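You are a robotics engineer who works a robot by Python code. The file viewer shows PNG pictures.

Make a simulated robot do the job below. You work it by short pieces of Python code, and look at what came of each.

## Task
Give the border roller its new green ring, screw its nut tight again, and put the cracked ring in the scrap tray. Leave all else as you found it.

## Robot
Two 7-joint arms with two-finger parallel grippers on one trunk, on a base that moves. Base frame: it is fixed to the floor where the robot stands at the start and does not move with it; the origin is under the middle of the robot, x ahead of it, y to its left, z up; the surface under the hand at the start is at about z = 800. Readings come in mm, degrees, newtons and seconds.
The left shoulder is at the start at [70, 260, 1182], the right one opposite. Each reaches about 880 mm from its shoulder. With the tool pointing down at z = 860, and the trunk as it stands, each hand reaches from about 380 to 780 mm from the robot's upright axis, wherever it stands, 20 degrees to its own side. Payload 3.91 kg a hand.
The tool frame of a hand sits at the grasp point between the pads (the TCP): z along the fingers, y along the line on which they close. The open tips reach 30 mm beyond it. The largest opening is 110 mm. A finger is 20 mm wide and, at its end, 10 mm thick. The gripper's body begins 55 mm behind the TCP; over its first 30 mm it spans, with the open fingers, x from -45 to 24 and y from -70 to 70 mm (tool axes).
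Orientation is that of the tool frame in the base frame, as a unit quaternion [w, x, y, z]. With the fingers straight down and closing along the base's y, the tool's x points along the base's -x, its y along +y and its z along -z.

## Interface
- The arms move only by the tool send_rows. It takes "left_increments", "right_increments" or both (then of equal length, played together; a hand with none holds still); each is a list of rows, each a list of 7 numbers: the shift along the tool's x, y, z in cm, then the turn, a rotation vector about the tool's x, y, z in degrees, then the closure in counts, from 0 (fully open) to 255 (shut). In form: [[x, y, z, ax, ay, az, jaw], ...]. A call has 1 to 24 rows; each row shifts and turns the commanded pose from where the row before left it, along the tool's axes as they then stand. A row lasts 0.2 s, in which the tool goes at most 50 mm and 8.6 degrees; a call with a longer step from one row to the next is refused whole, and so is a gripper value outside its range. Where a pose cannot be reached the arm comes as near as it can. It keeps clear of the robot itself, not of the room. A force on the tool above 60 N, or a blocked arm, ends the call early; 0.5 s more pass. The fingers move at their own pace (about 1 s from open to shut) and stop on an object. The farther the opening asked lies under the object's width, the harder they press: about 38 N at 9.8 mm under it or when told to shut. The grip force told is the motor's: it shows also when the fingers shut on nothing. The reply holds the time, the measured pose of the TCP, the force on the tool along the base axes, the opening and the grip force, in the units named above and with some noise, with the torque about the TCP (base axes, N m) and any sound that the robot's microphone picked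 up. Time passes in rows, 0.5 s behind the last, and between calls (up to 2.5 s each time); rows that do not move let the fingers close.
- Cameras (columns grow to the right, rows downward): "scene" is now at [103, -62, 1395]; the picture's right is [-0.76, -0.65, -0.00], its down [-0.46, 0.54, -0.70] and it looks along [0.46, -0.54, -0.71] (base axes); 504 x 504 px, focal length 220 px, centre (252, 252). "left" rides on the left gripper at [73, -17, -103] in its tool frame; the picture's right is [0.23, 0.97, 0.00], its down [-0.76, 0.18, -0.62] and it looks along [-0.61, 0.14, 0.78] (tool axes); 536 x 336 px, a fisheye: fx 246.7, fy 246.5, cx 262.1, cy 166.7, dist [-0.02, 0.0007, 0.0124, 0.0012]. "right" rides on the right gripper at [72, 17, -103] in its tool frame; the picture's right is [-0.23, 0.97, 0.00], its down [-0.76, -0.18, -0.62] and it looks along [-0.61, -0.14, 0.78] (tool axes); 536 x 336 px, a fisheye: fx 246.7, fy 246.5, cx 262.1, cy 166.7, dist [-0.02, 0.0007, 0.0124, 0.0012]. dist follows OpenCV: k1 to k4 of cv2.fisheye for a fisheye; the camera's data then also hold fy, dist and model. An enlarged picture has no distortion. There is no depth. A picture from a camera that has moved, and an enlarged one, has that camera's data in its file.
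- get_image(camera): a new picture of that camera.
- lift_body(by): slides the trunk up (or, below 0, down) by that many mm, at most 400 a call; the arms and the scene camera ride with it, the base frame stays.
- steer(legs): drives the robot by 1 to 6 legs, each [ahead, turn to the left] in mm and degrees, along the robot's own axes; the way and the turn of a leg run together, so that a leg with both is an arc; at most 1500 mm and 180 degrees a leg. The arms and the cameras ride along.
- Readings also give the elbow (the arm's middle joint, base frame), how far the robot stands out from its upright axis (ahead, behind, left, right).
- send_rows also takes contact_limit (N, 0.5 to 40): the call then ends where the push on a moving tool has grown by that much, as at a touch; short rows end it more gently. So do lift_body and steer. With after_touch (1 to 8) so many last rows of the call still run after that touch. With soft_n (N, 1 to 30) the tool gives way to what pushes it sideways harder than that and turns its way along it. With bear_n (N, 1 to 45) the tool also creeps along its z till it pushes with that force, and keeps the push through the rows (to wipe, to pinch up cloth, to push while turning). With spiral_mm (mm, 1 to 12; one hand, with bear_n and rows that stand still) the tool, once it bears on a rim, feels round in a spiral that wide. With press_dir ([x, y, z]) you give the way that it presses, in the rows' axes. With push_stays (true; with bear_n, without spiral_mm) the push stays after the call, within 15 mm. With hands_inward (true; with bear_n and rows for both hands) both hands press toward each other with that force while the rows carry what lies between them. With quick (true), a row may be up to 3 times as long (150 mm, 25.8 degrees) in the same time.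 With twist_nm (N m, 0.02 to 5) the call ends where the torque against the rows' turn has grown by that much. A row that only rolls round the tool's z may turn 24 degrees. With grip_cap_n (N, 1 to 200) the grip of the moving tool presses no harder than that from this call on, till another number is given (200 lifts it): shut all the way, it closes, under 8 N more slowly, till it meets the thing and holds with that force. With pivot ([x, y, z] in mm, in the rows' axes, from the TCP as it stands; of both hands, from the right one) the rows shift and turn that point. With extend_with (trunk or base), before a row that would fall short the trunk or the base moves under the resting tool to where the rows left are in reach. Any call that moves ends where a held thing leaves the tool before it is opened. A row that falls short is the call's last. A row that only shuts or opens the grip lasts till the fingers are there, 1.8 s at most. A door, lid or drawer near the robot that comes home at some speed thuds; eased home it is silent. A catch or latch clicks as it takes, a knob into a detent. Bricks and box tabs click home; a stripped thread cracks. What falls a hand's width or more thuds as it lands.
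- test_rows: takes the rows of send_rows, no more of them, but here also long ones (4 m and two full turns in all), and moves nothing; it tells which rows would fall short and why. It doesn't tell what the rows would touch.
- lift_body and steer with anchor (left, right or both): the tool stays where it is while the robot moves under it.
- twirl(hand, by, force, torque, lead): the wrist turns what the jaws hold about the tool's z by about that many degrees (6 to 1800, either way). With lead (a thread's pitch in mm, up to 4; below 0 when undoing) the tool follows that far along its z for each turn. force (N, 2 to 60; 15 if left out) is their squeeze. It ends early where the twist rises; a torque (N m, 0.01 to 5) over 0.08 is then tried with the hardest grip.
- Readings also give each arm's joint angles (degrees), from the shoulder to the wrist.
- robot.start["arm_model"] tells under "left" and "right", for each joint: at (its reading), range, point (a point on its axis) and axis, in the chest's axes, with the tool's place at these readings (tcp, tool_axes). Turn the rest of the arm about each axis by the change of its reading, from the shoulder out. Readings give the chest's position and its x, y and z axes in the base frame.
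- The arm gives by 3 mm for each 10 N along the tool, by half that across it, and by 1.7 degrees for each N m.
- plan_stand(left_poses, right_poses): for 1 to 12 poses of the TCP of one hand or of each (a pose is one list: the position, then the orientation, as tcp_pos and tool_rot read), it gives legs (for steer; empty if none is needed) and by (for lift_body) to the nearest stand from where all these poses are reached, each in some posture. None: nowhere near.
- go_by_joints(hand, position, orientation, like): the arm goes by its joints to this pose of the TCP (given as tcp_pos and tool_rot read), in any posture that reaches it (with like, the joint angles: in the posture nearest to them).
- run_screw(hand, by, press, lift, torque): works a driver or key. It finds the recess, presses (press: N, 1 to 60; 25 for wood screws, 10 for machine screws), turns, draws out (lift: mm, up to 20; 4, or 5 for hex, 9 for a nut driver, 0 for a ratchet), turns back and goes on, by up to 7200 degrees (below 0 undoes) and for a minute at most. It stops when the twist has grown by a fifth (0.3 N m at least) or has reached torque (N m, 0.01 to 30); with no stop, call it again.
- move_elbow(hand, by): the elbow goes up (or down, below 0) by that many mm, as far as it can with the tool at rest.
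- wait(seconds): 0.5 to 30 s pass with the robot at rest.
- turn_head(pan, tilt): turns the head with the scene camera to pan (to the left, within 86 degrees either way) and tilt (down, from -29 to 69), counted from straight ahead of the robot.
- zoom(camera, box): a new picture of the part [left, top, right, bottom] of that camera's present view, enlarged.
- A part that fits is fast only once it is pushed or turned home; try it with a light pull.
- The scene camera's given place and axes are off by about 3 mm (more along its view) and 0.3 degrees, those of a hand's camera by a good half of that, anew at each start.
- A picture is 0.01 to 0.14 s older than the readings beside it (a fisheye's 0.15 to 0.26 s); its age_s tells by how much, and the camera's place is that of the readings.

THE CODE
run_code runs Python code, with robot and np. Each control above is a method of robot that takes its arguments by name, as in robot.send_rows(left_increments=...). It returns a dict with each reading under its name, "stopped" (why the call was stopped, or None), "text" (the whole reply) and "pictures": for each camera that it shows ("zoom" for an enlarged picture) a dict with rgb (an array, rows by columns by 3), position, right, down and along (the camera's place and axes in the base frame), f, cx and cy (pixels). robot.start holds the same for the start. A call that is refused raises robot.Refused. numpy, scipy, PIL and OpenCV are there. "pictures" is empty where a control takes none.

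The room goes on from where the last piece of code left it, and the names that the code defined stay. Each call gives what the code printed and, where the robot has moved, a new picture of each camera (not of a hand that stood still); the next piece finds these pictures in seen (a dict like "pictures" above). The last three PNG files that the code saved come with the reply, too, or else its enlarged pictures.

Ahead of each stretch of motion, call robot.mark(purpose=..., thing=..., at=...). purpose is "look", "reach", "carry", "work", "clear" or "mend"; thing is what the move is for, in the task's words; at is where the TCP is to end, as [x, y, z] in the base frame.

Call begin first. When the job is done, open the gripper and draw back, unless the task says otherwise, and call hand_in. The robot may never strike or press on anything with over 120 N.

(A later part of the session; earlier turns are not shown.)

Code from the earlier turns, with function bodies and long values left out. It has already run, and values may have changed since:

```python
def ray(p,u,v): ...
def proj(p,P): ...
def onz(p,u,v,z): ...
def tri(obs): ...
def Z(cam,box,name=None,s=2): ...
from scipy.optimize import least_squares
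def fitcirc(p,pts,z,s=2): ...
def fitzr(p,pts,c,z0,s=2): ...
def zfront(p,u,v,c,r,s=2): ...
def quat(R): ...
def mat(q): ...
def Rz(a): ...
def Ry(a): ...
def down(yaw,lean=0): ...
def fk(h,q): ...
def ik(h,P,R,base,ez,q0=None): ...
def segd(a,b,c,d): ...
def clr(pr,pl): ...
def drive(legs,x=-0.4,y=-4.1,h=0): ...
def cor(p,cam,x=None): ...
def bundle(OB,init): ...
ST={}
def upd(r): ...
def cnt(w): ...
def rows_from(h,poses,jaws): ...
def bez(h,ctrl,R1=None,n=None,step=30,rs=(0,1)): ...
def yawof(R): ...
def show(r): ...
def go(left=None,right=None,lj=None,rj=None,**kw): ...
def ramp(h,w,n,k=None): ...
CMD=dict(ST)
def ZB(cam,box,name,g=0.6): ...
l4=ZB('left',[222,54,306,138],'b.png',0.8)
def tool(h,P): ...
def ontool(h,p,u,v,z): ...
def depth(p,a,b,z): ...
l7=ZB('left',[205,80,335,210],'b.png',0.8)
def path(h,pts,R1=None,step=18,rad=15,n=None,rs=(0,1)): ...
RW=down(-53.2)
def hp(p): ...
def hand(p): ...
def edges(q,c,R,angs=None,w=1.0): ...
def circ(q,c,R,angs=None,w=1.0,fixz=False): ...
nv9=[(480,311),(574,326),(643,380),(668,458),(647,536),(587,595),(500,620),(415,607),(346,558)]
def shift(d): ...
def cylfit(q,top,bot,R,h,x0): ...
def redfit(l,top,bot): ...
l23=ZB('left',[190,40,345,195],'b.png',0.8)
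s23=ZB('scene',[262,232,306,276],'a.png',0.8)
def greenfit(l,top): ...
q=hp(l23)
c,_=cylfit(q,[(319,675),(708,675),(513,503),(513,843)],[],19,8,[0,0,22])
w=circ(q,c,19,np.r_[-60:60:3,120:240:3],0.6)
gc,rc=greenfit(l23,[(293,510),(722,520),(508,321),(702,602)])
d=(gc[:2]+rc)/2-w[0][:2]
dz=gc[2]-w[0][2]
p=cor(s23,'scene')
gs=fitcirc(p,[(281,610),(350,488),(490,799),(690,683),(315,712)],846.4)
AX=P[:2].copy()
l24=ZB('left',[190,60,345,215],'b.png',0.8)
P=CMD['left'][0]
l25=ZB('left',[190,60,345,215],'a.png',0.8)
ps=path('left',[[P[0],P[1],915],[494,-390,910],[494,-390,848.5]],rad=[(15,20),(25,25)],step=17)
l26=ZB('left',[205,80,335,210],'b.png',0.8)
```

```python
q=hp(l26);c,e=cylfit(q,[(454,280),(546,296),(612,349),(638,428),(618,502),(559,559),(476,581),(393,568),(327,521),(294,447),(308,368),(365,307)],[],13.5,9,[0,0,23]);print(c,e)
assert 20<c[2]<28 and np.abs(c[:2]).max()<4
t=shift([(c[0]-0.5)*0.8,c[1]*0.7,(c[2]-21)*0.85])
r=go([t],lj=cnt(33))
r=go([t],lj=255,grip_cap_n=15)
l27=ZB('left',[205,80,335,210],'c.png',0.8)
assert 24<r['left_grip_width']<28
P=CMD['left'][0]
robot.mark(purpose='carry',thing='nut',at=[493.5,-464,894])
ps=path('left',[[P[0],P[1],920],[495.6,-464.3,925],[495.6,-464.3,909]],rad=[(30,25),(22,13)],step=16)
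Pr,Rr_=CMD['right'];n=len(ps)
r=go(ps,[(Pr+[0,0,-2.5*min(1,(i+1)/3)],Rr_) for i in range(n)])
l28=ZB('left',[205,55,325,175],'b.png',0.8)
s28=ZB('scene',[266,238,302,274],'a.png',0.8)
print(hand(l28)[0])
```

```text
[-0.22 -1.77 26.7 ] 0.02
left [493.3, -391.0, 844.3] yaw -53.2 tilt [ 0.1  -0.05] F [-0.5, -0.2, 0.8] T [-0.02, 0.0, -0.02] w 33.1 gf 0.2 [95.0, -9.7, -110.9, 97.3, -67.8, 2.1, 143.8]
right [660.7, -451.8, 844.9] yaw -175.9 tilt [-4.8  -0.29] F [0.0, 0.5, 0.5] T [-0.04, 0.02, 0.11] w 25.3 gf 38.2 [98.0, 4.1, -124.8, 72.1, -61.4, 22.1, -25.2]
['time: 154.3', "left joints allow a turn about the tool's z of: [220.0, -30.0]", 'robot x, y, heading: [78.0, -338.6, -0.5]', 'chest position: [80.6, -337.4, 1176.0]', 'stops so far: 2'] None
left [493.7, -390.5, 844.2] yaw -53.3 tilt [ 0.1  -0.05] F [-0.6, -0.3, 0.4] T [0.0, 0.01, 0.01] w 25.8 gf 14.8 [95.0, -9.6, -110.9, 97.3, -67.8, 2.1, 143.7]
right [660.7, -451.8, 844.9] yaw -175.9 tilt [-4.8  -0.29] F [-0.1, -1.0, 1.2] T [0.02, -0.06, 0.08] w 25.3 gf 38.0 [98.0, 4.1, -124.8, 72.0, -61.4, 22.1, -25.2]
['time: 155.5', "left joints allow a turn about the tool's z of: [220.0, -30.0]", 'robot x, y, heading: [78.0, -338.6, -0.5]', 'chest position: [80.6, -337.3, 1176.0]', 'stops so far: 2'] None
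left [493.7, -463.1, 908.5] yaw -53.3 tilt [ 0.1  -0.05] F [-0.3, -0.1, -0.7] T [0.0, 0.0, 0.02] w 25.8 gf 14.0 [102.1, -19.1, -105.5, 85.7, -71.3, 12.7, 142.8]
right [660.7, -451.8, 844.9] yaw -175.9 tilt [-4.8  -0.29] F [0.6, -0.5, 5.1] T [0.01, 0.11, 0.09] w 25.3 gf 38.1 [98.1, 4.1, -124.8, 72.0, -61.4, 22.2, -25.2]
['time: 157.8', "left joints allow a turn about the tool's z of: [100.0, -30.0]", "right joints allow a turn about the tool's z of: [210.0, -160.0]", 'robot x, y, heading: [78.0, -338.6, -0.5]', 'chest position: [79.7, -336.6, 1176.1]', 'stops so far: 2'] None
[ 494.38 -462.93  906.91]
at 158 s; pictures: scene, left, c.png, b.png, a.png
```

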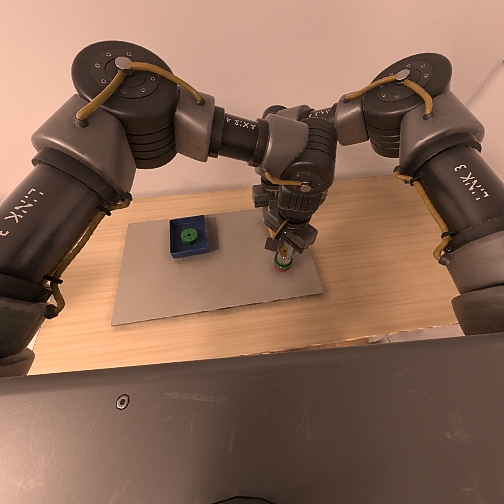

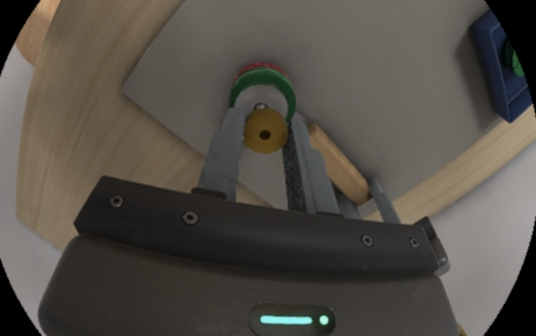

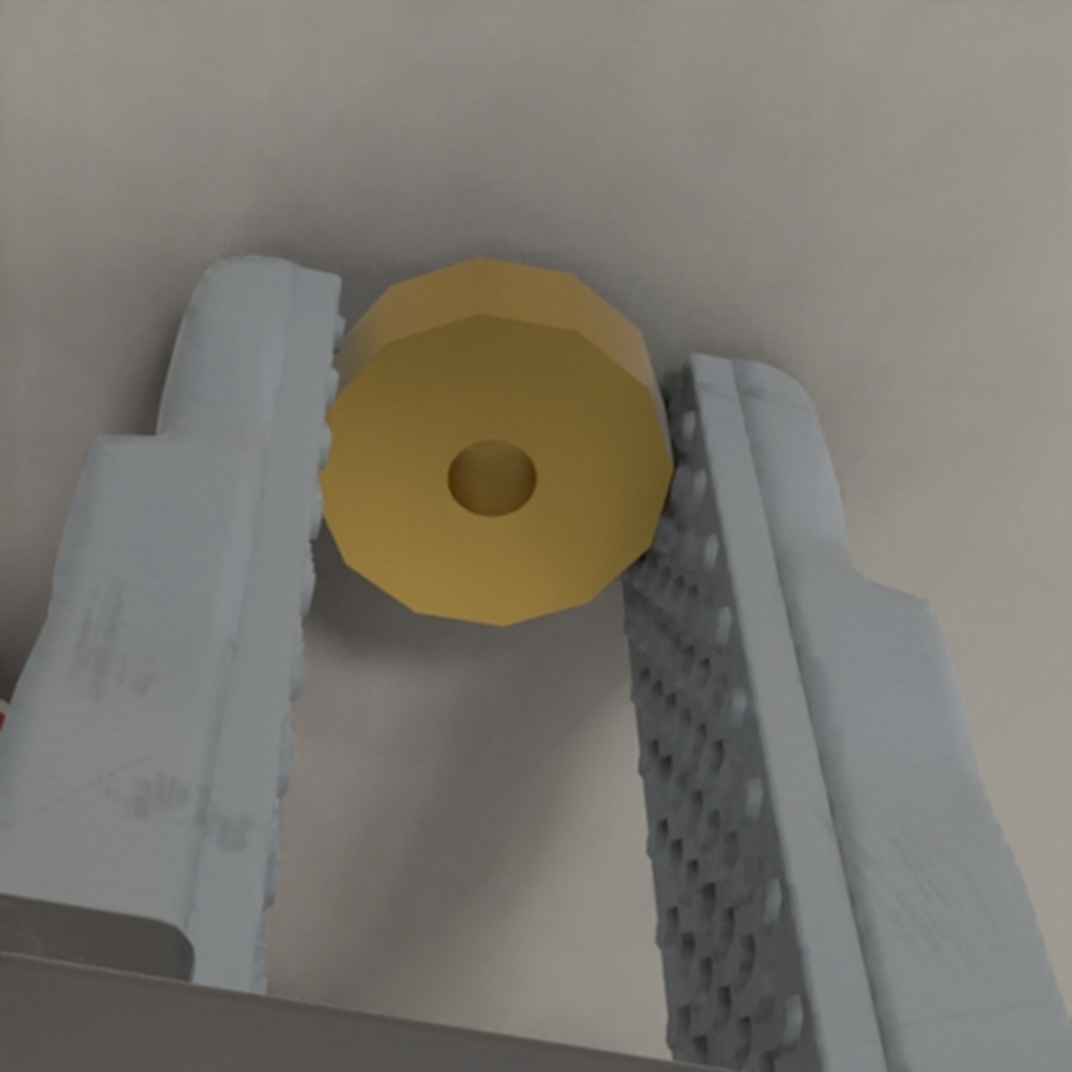

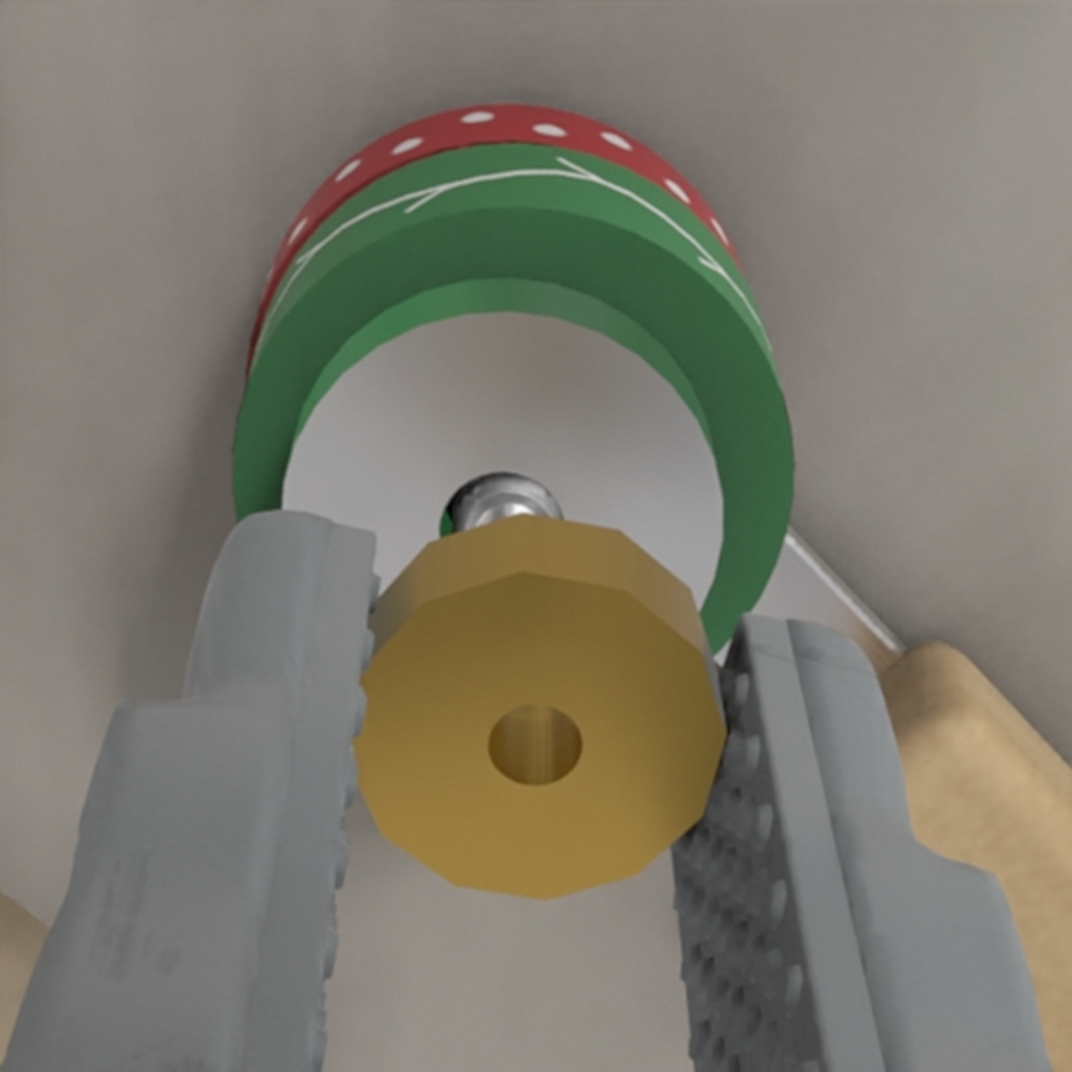

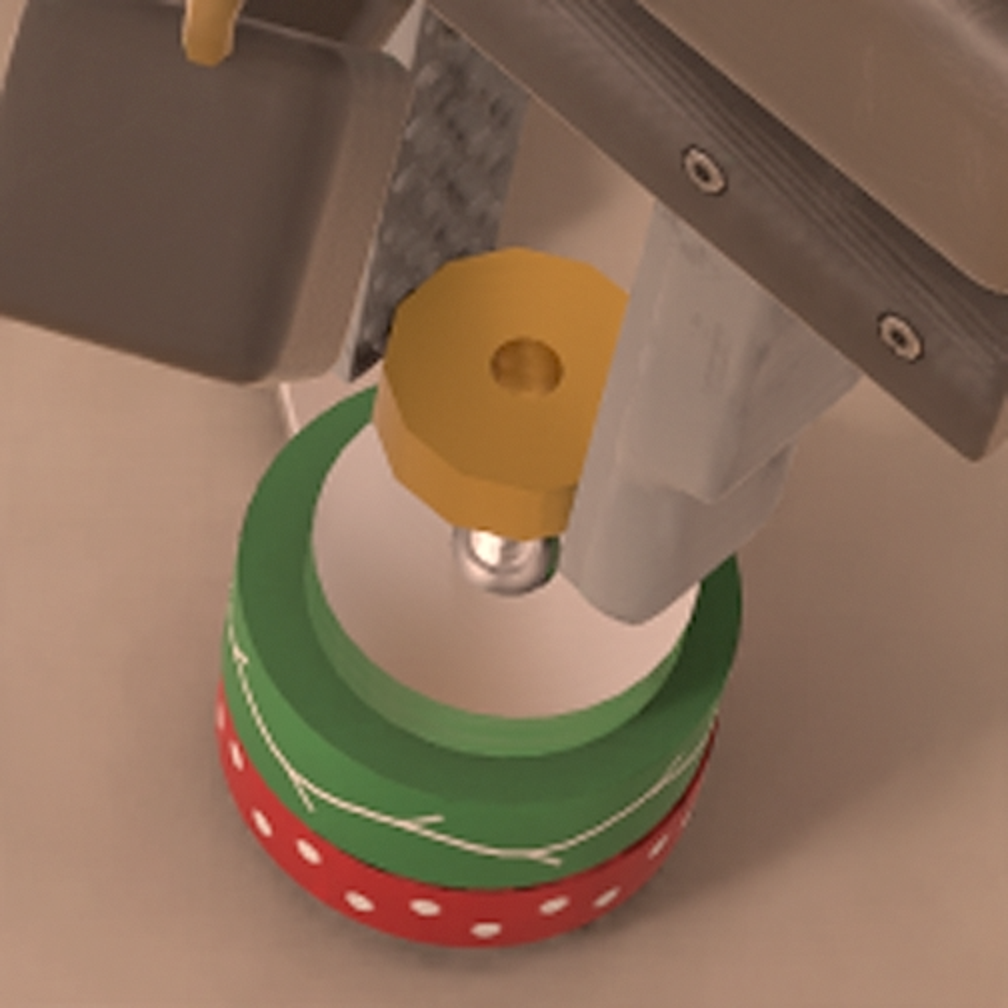

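```python
q=hp(l25);w0=circ(q,[0.6,0.2,21.9],19,None,0.8);a0=onz(q,524/2,610/2,w0[0][2]-12);print(w0,a0);AO=(a0-w0[0])[:2];print('axle off washer',AO)
# nut radius calibration from the first close view (nut seated, 14 mm above the washer)
q=hp(l4);c,_=cylfit(q,[(224,690),(848,690),(540,395),(338,910),(745,900)],[],19,8,[0,0,60]);ww=circ(q,c,19,np.r_[-140:110:3],0.6);print(ww)
print(fitcirc(q,[(533,585),(656,611),(745,693),(773,800),(744,904),(657,983),(544,1013),(429,989),(340,919),(305,816),(329,706),(411,620)],ww[0][2]-14))
q=hp(l28);c,_=cylfit(q,[(281,505),(724,515),(503,311),(702,607)],[],19,8,[0,0,52]);w=circ(q,c,19,np.r_[-98:100:3],0.6);print('washer',w)
print('hole',circ(q,w[0],5.35,np.r_[-110:70:5],0.5,True))
nv=[(524,572),(624,588),(698,648),(727,730),(703,814),(638,875),(545,899),(455,885),(381,834),(353,760),(361,680),(424,603)]
p=cor(s28,'scene');ws=fitcirc(p,[(310,535),(373,424),(520,718),(698,582),(345,637),(660,660)],854.4);print(ws)
for Rn_ in (13.46,13.56):
    c,e=cylfit(q,nv,[],Rn_,9,[0,0,21]);c=onz(q,535.5/2,745/2,c[2]);d=w[0][:2]+AO-c[:2];dz=w[0][2]-c[2]
    print(c,e,'tool',d,'base',RW[:2,:2]@d,dz,'scene',ws[0][:2]+RW[:2,:2]@AO-onz(p,526.5/2,367.5/2,854.4+dz)[:2])
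```

```text
(array([ 0.92,  0.1 , 21.46]), 19.0, 0.029, 90) [1.28 0.56 9.46]
axle off washer [0.35 0.47]
(array([ 1.38, -0.5 , 57.83]), 19.0, 0.021, 84)
(array([ 1.49, -0.44, 13.48]), np.float64(0.16864467672080785))
washer (array([-0.64, -2.12, 56.45]), 19.0, 0.026, 65)
hole (array([-0.64, -2.05, 56.45]), 5.44, 0.021, 35)
(array([ 491.79, -463.4 ,   18.87]), np.float64(0.15018332894387143))
[ 1.33 -0.05 18.88] 0.06 tool [-1.62 -1.6 ] base [-0.31 -2.26] 37.57180790603423 scene [ 2.36 -2.53]
[ 0.81  0.09 19.78] 0.06 tool [-1.09 -1.74] base [-0.74 -1.92] 36.66845519574634 scene [ 1.81 -2.32]
at 158 s; pictures: none, as the robot has not moved
```

```python
print(greenfit(l28,[(232,460),(795,460),(512,207),(755,607),(238,518)]))
print(l28['f'],l28['cx'],l28['cy'],l28['age_s'])
l29=ZB('left',[205,55,325,175],'b.png',0.8)
s29=ZB('scene',[266,238,302,274],'a.png',0.8)
q=hp(l29);print('washer',circ(q,w[0],19,np.r_[-98:100:3],0.8))
for s in (s28,s29):
    p=cor(s,'scene');wsx=circ(p,[*ws[0][:2],854.4],19,np.r_[35:250:4],0.8,True);print(wsx,onz(p,506/2,552/2,854.4),proj(p,wsx[0])*2)
    ph=dict(l29);Ph,Rh_=hand(l29)
    a=tri([(p,*proj(p,wsx[0])[0]),(ph,*proj(hp(l29),w[0])[0])]);b=tri([(p,526.5/2,367.5/2),(ph,535.5/2,745/2)]);print(a,b,b[0]-a[0])
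```

```text
(array([-0.64, -1.15, 64.36]), array([-0.51, -1.8 ]))
995.9 254.2 500.5 0.211
washer (array([-0.64, -2.12, 56.42]), 19.0, 0.028, 65)
(array([ 492.  , -463.68,  854.4 ]), 18.96, 0.033, 54) [ 491.55 -463.56  854.4 ] [[505.96 547.96]]
(array([ 491.5 , -463.39,  855.24]), [0.06, 0.06]) (array([ 494.21, -462.36,  885.45]), [0.7, 0.7]) [ 2.71  1.03 30.21]
(array([ 492.  , -463.68,  854.4 ]), 18.96, 0.035, 54) [ 491.55 -463.56  854.4 ] [[505.98 547.95]]
(array([ 491.5 , -463.39,  855.24]), [0.06, 0.06]) (array([ 494.21, -462.36,  885.45]), [0.7, 0.7]) [ 2.71  1.03 30.21]
at 158 s; pictures: b.png, a.png
```

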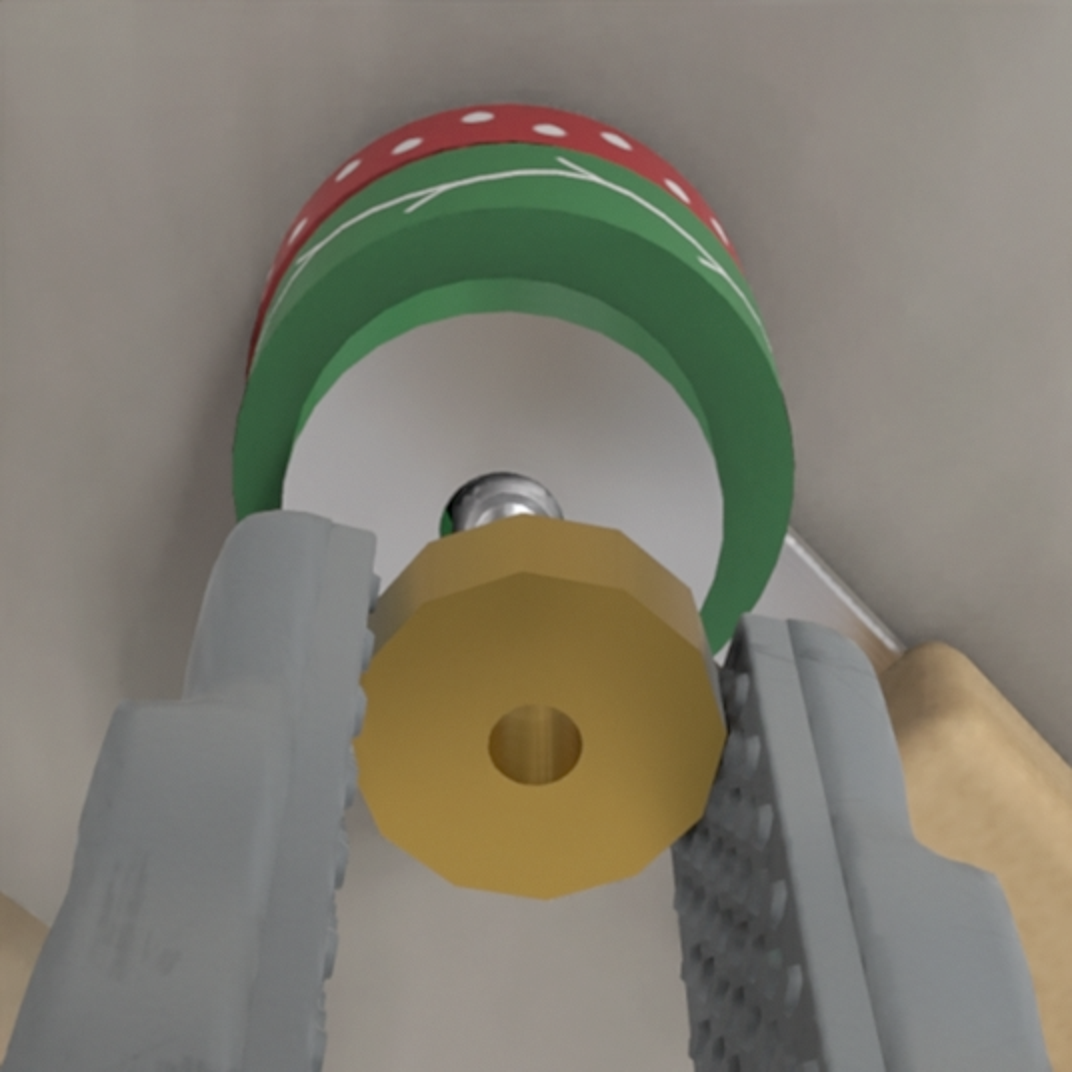

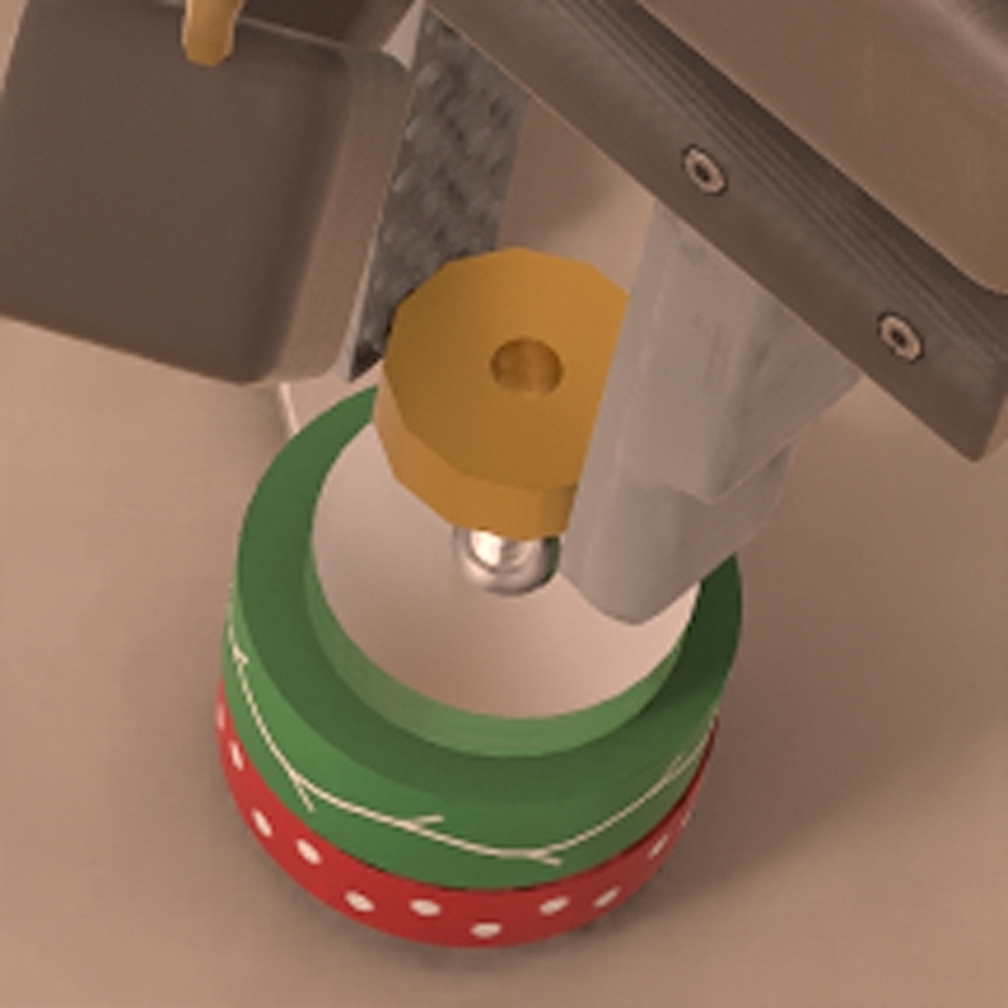

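```python
r=upd(robot.wait(seconds=0.5));show(r)
l29=ZB('left',[205,55,325,175],'b.png',0.8)
s29=ZB('scene',[266,238,302,274],'a.png',0.8)
print(hand(l29)[0])
```

```text
left [493.5, -463.2, 908.8] yaw -53.3 tilt [ 0.1  -0.05] F [0.3, -0.2, -1.1] T [-0.02, 0.01, -0.01] w 25.8 gf 14.7 [102.1, -19.1, -105.5, 85.8, -71.3, 12.7, 142.8]
right [660.7, -451.8, 844.9] yaw -175.9 tilt [-4.8  -0.29] F [0.4, -0.2, 5.2] T [-0.02, 0.07, 0.07] w 25.3 gf 37.9 [98.1, 4.1, -124.8, 72.0, -61.4, 22.2, -25.3]
['time: 158.3', 'robot x, y, heading: [78.0, -338.6, -0.5]', 'chest position: [79.6, -336.7, 1176.1]', 'stops so far: 2'] None
[ 494.17 -462.95  907.21]
at 158 s; pictures: scene, b.png, a.png
```

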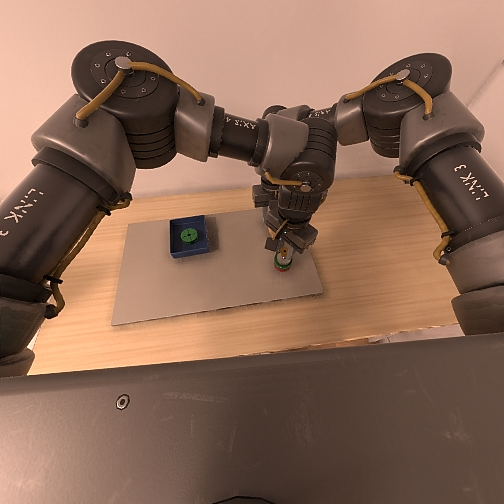

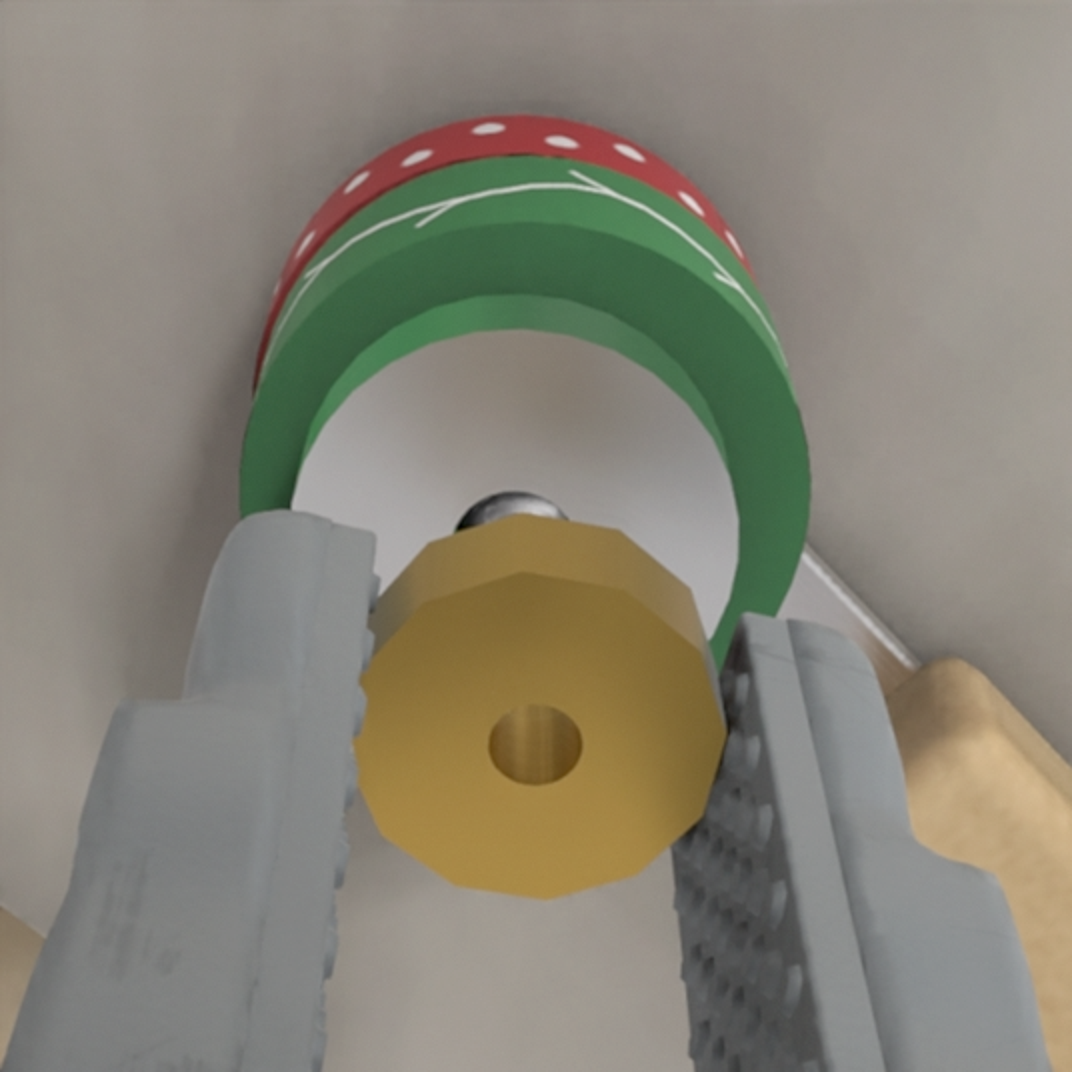

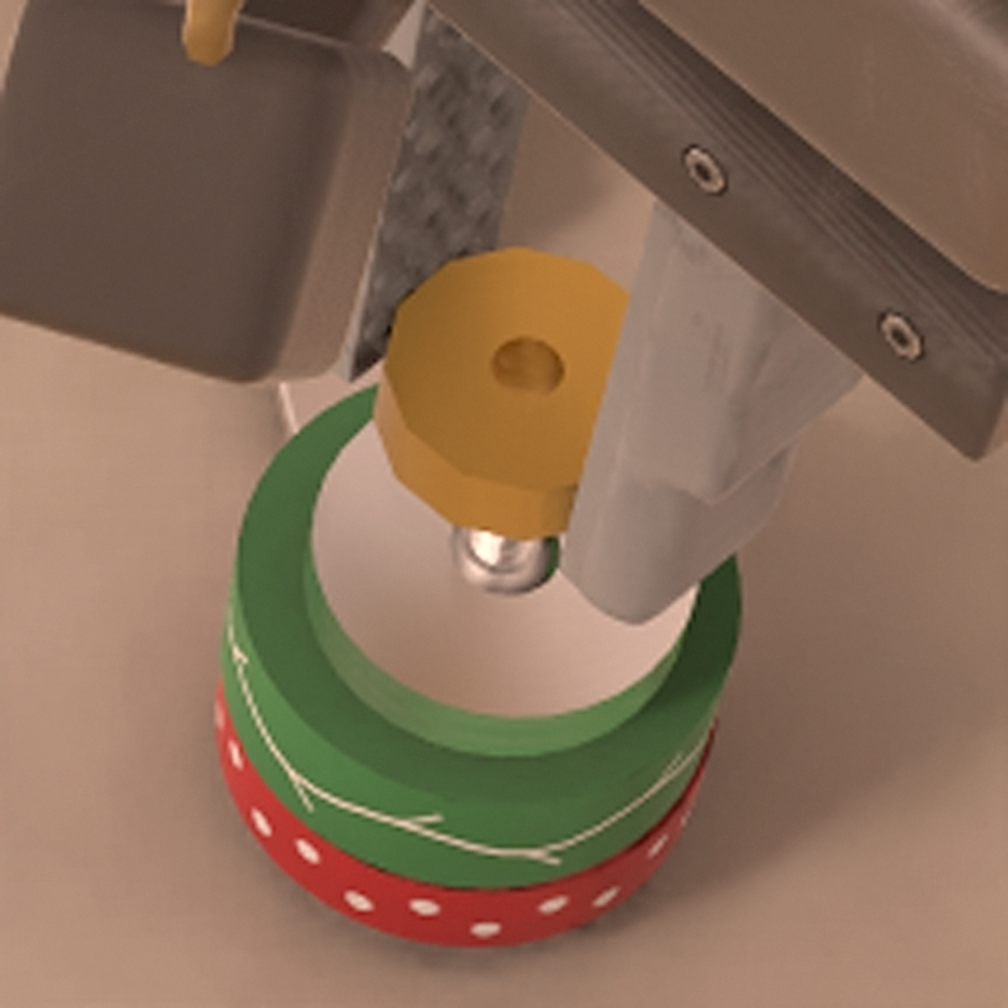

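```python
q=hp(l29);gc,rc=greenfit(l29,[(239,475),(812,480),(525,222),(777,613),(242,518)]);print(gc,rc)
w=circ(q,gc+[0,-0.95,-8],19,np.r_[-92:100:3],0.7);print('washer',w)
p=cor(s29,'scene');wsx=circ(p,[492,-463.7,854.4],19,np.r_[35:250:4],0.8,True);print(wsx)
for Rn_ in (13.48,13.56):
    c,e=cylfit(q,nv,[],Rn_,9,[0,0,21]);c=onz(q,535.5/2,745/2,c[2]);d=w[0][:2]+AO-c[:2];dz=w[0][2]-c[2]
    print(c,e,'tool',d,'base',RW[:2,:2]@d,dz,'scene',wsx[0][:2]+RW[:2,:2]@AO-onz(p,528.5/2,367/2,854.4+dz)[:2])
```

```text
[-0.47 -0.14 60.72] [-0.28 -0.75]
washer (array([-0.45, -1.14, 52.63]), 19.0, 0.023, 64)
(array([ 492.02, -463.63,  854.4 ]), 18.95, 0.029, 54)
[ 1.23 -0.02 19.06] 0.06 tool [-1.33 -0.65] base [ 0.27 -1.45] 33.575610083248634 scene [ 0.17 -1.61]
[ 0.81  0.09 19.78] 0.06 tool [-0.9  -0.76] base [-0.07 -1.18] 32.85292355390317 scene [-0.27 -1.44]
at 158 s; pictures: none, as the robot has not moved
```

```python
P=CMD['left'][0]+[0.1,-0.7,0]
r=go([(P+[0,0,-d],RW) for d in (1.5,3,4.3,5.3,5.3,5.3)])
l30=ZB('left',[205,55,325,175],'b.png',0.8)
s30=ZB('scene',[266,238,302,274],'a.png',0.8)
print(hand(l30)[0])
def best(q,R,angs,zs,xs=(-1,0,1,2),ys=(-1.5,0,1.5)):
    o=[]
    for z in zs:
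        for x in xs:
            for y in ys:
                try: f=circ(q,[x,y,z],R,angs,1.0);o.append((f[2]/max(f[3],1)**2,f))
                except Exception: pass
    return min(o,key=lambda a:a[0])[1]
w=best(hp(l30),19,np.r_[-88:100:3],(47.3,));print(w)
NH=np.array([1.1,0,19.3]);d=w[0][:2]+AO-NH[:2];print('tool',d,'base',RW[:2,:2]@d,w[0][2]-NH[2])
```

```text
left [494.1, -463.5, 904.5] yaw -53.3 tilt [ 0.1  -0.05] F [0.6, 0.1, 0.4] T [-0.01, -0.02, 0.0] w 25.8 gf 14.3 [101.5, -19.3, -106.0, 85.3, -71.0, 12.3, 142.5]
right [660.7, -451.8, 844.9] yaw -175.9 tilt [-4.8  -0.29] F [-0.1, -0.7, 5.3] T [0.01, 0.04, 0.03] w 25.3 gf 37.7 [98.1, 4.1, -124.8, 72.0, -61.4, 22.2, -25.2]
['time: 159.5', "left joints allow a turn about the tool's z of: [100.0, -30.0]", 'robot x, y, heading: [78.0, -338.6, -0.5]', 'chest position: [79.6, -336.7, 1176.1]', 'stops so far: 2'] None
[ 495.19 -462.99  903.11]
(array([ 0.43, -1.13, 47.14]), 19.0, 0.022, 62)
tool [-0.32 -0.66] base [-0.34 -0.65] 27.8406288216821
at 160 s; pictures: scene, left, b.png, a.png
```

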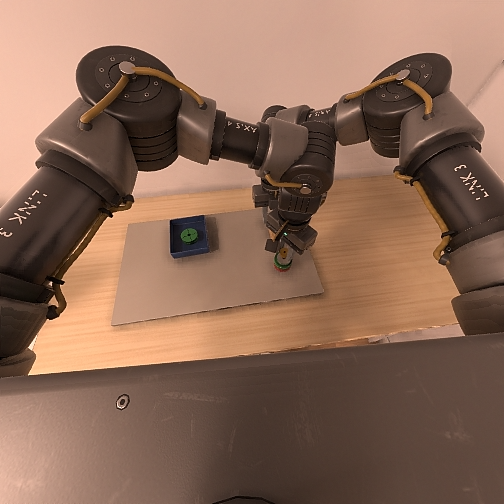

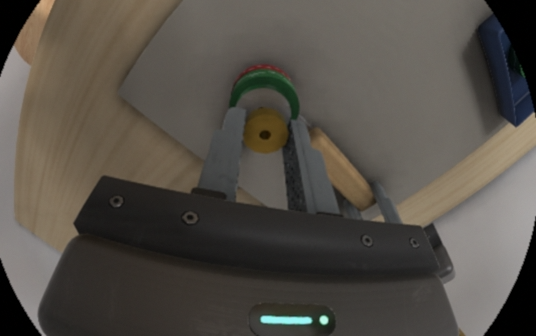

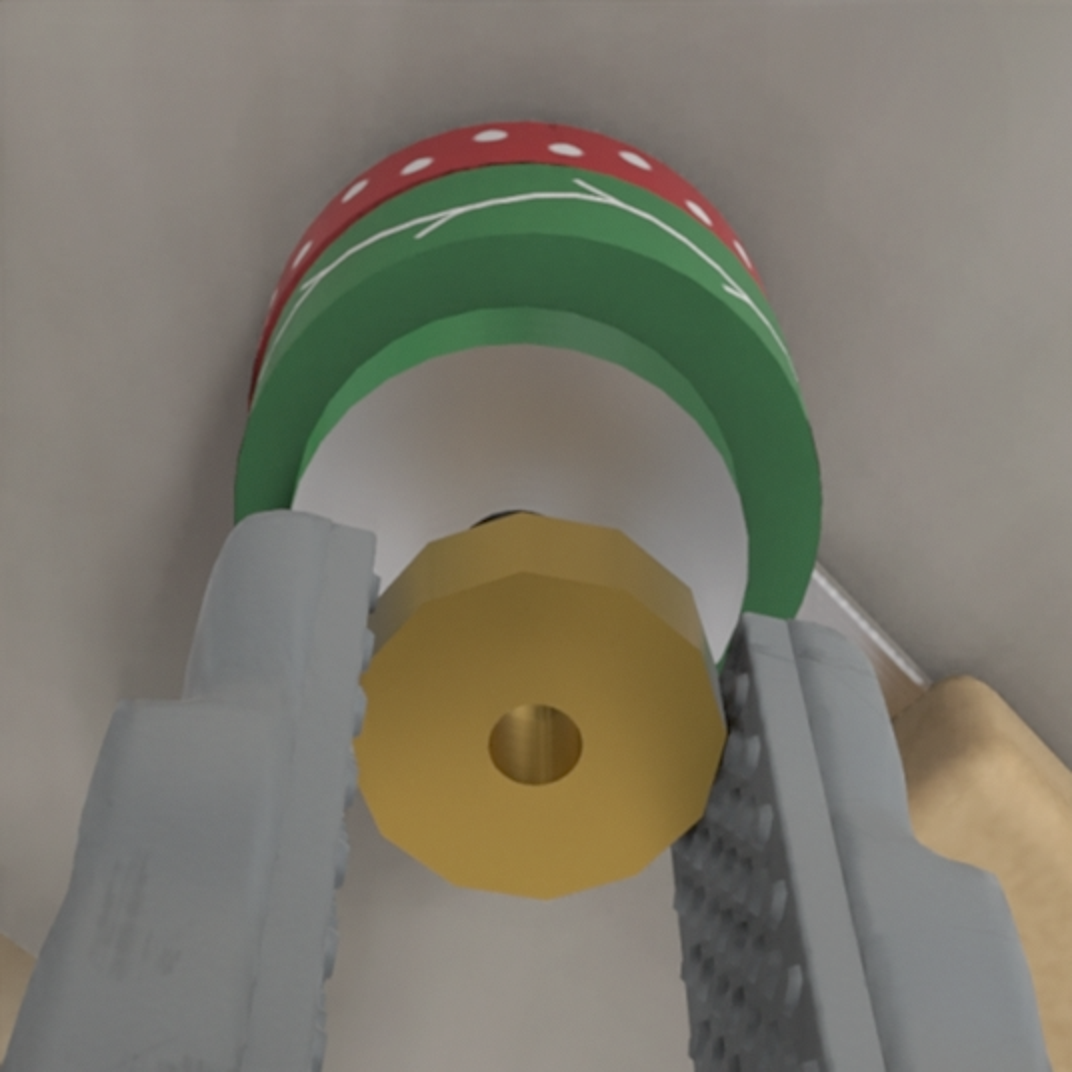

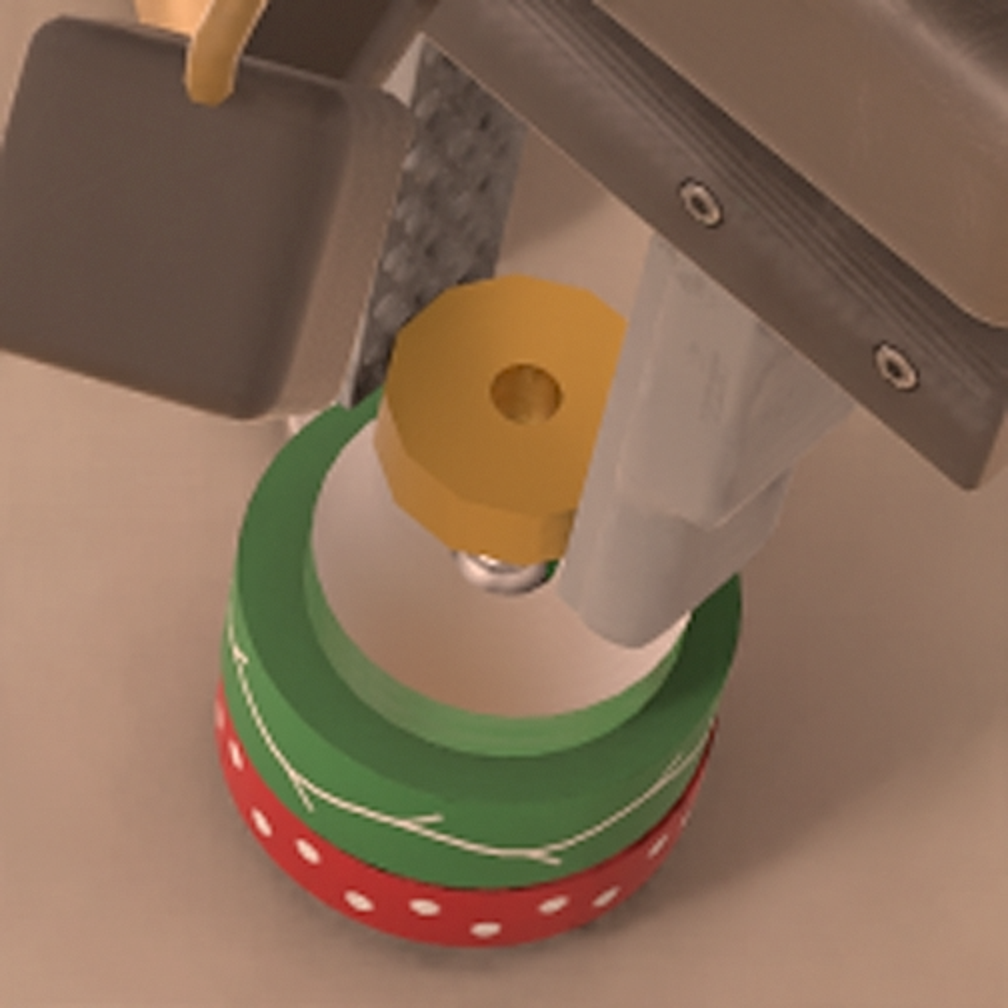

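```python
P=CMD['left'][0]+[-0.35,-0.5,0];AX=P[:2].copy();print(P)
r=go([(P+[0,0,-d],RW) for d in (1,2,3.5,5,6.5,8,9,10,11,12,13,14)],contact_limit=4)
l31=ZB('left',[205,55,325,175],'b.png',0.8)
s31=ZB('scene',[266,238,302,274],'a.png',0.8)
print(hand(l31)[0])
zz=47.1-(904.5-r['left_tcp_pos'][2])
w=best(hp(l31),19,np.r_[-70:70:3],(zz-1,zz+1));print(w)
d=w[0][:2]+AO-NH[:2];print('tool',d,'base',RW[:2,:2]@d,w[0][2]-NH[2])
```

```text
[ 495.35 -465.5   903.7 ]
left [494.0, -464.5, 898.7] yaw -53.3 tilt [ 0.1  -0.05] F [1.1, -1.1, 0.2] T [-0.04, -0.01, 0.01] w 25.8 gf 14.3 [100.9, -19.6, -106.3, 85.0, -70.9, 11.8, 142.5]
right [660.7, -451.9, 844.9] yaw -175.9 tilt [-4.8  -0.29] F [-0.5, 0.2, 0.2] T [0.0, -0.12, -0.05] w 25.3 gf 37.9 [98.1, 4.2, -124.7, 72.1, -61.5, 22.1, -25.1]
['time: 161.4', "left joints allow a turn about the tool's z of: [100.0, -30.0]", 'robot x, y, heading: [78.0, -338.6, -0.5]', 'chest position: [80.1, -336.7, 1176.0]', 'stops so far: 2', "stopped in row 7 (left hand): the force on the tool changed by as much as was asked; the commanded pose now lies on the row's line, as far along as the tool got"] stopped in row 7 (left hand): the force on the tool changed by as much as was asked; the commanded pose now lies on the row's line, as far along as the tool got
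[ 493.47 -464.44  898.42]
(array([ 0.99, -0.06, 41.8 ]), 19.0, 0.015, 47)
tool [0.25 0.4 ] base [0.17 0.44] 22.50228955406156
at 161 s; pictures: scene, left, b.png, a.png
```

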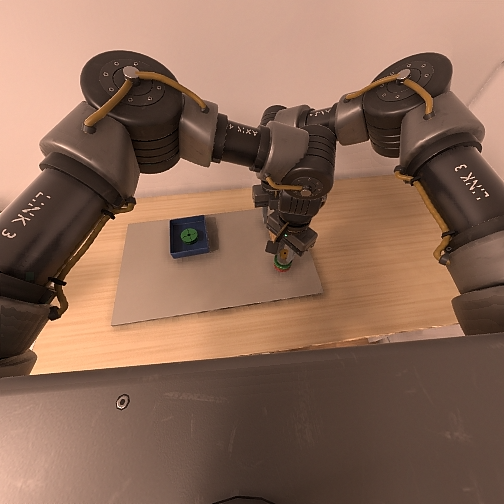

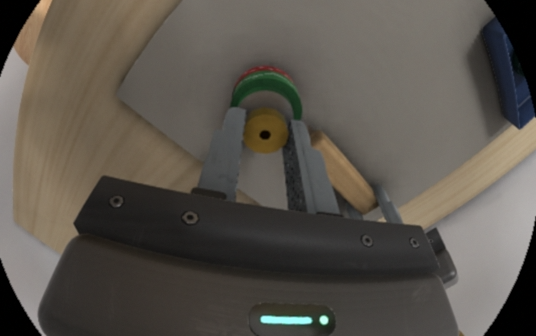

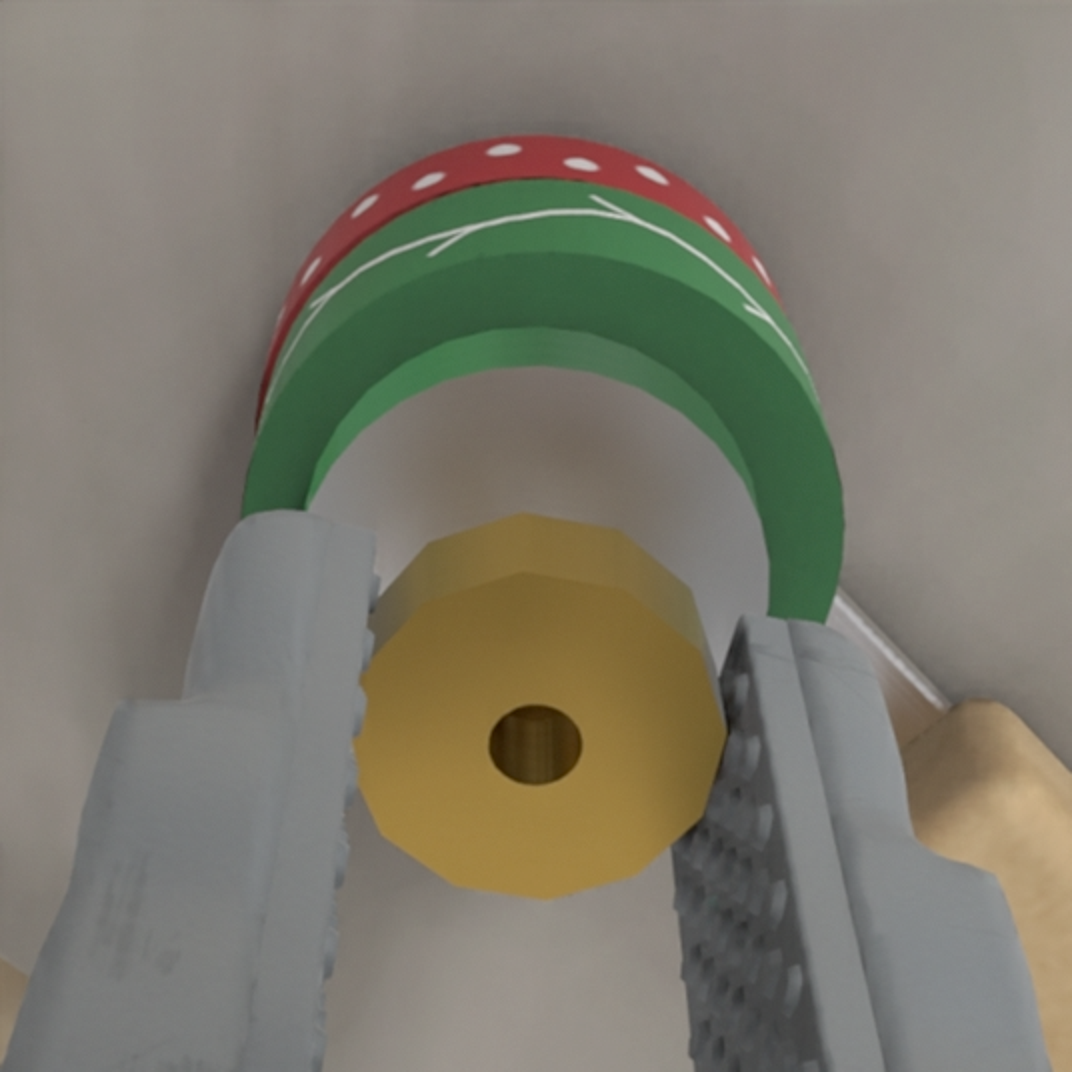

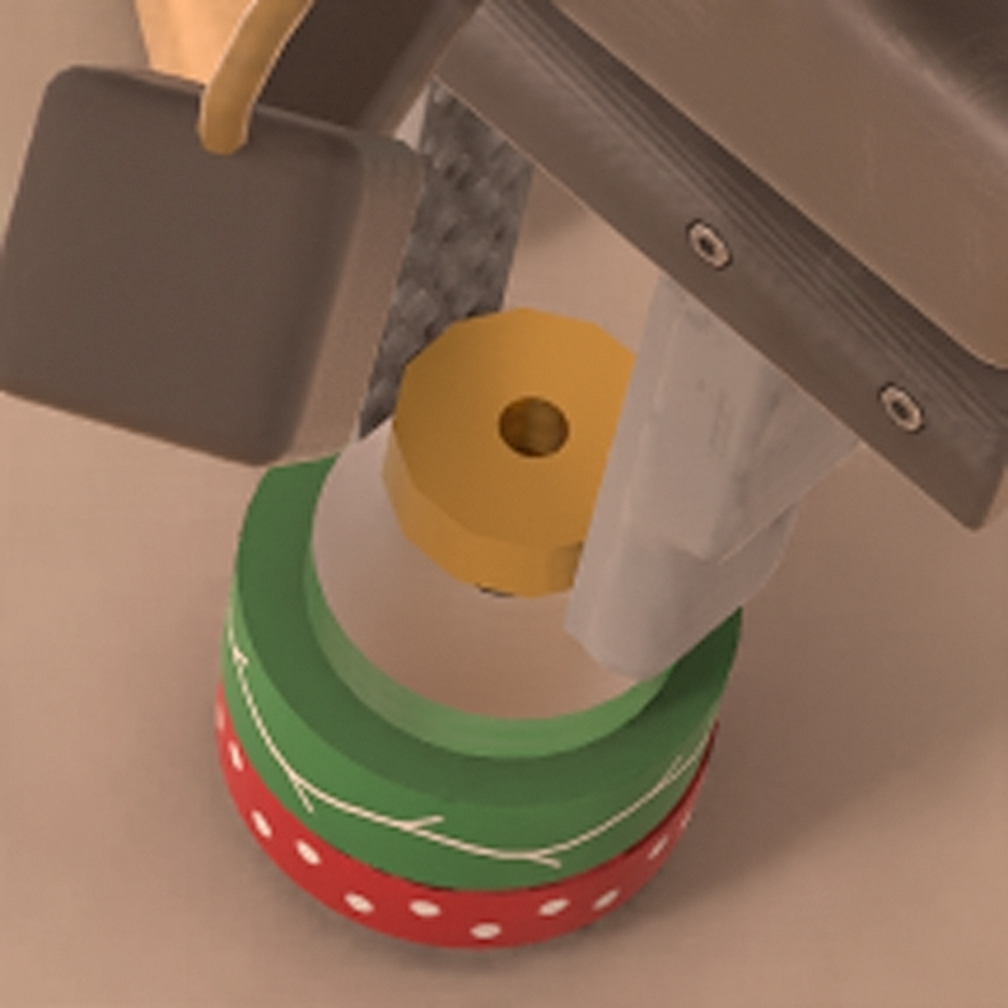

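```python
w7=best(hp(l7),19,np.r_[-70:70:3],(39,41,43));print(w7)
print(cylfit(hp(l7),nv9,[],13.5,9,[0,0,20]))
print(greenfit(l7,[(480,12),(190,280),(759,260),(742,358)])[0],greenfit(l31,[(540,251),(242,515),(845,520),(825,622)])[0])
```

```text
(array([-0.03, -0.88, 43.  ]), 19.0, 0.022, 47)
(array([ 0.83, -0.16, 20.35]), np.float64(0.07))
[-0.05 -1.04 51.17] [ 1.02  0.88 49.61]
at 161 s; pictures: none, as the robot has not moved
```

```python
robot.mark(purpose='work',thing='screw the nut on',at=[494,-464,890])
rows=[[0.015,0.02,0,0,0,0,255],[0,0,0,0,0,0,255],[0,0,0,0,0,5,255],[0,0,0,0,0,10,255]]+[[0,0,0,0,0,15,255]]*11
r=upd(robot.send_rows(left_increments=rows,bear_n=4,twist_nm=0.2));show(r)
l32=ZB('left',[205,55,325,175],'b.png',0.8)
s32=ZB('scene',[266,238,302,274],'a.png',0.8)
print(hand(l32)[0])
zz=47.1-(904.5-r['left_tcp_pos'][2])
w=best(hp(l32),19,np.r_[-70:70:3],(zz-2,zz,zz+2));print(w,w[0][2]-NH[2])
```

```text
left [491.7, -462.6, 891.7] yaw 126.5 tilt [-0.05  0.15] F [-2.5, 3.5, 4.1] T [0.04, 0.03, 0.02] w 25.8 gf 14.1 [113.7, -24.7, -124.2, 89.5, -45.7, 22.0, -26.7]
right [660.7, -451.6, 844.9] yaw -175.9 tilt [-4.8  -0.29] F [0.1, -0.3, 0.5] T [0.13, 0.0, 0.06] w 25.3 gf 37.9 [98.1, 4.2, -124.7, 72.2, -61.3, 22.1, -25.2]
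['time: 165.0', "left joints allow a turn about the tool's z of: [140.0, -210.0]", 'robot x, y, heading: [78.0, -338.6, -0.5]', 'chest position: [79.8, -336.3, 1176.1]', 'stops so far: 2'] None
[ 490.09 -463.79  891.86]
(array([ 1.81,  0.49, 35.51]), 19.0, 0.023, 47) 16.211522428611726
at 165 s; pictures: scene, left, b.png, a.png
```

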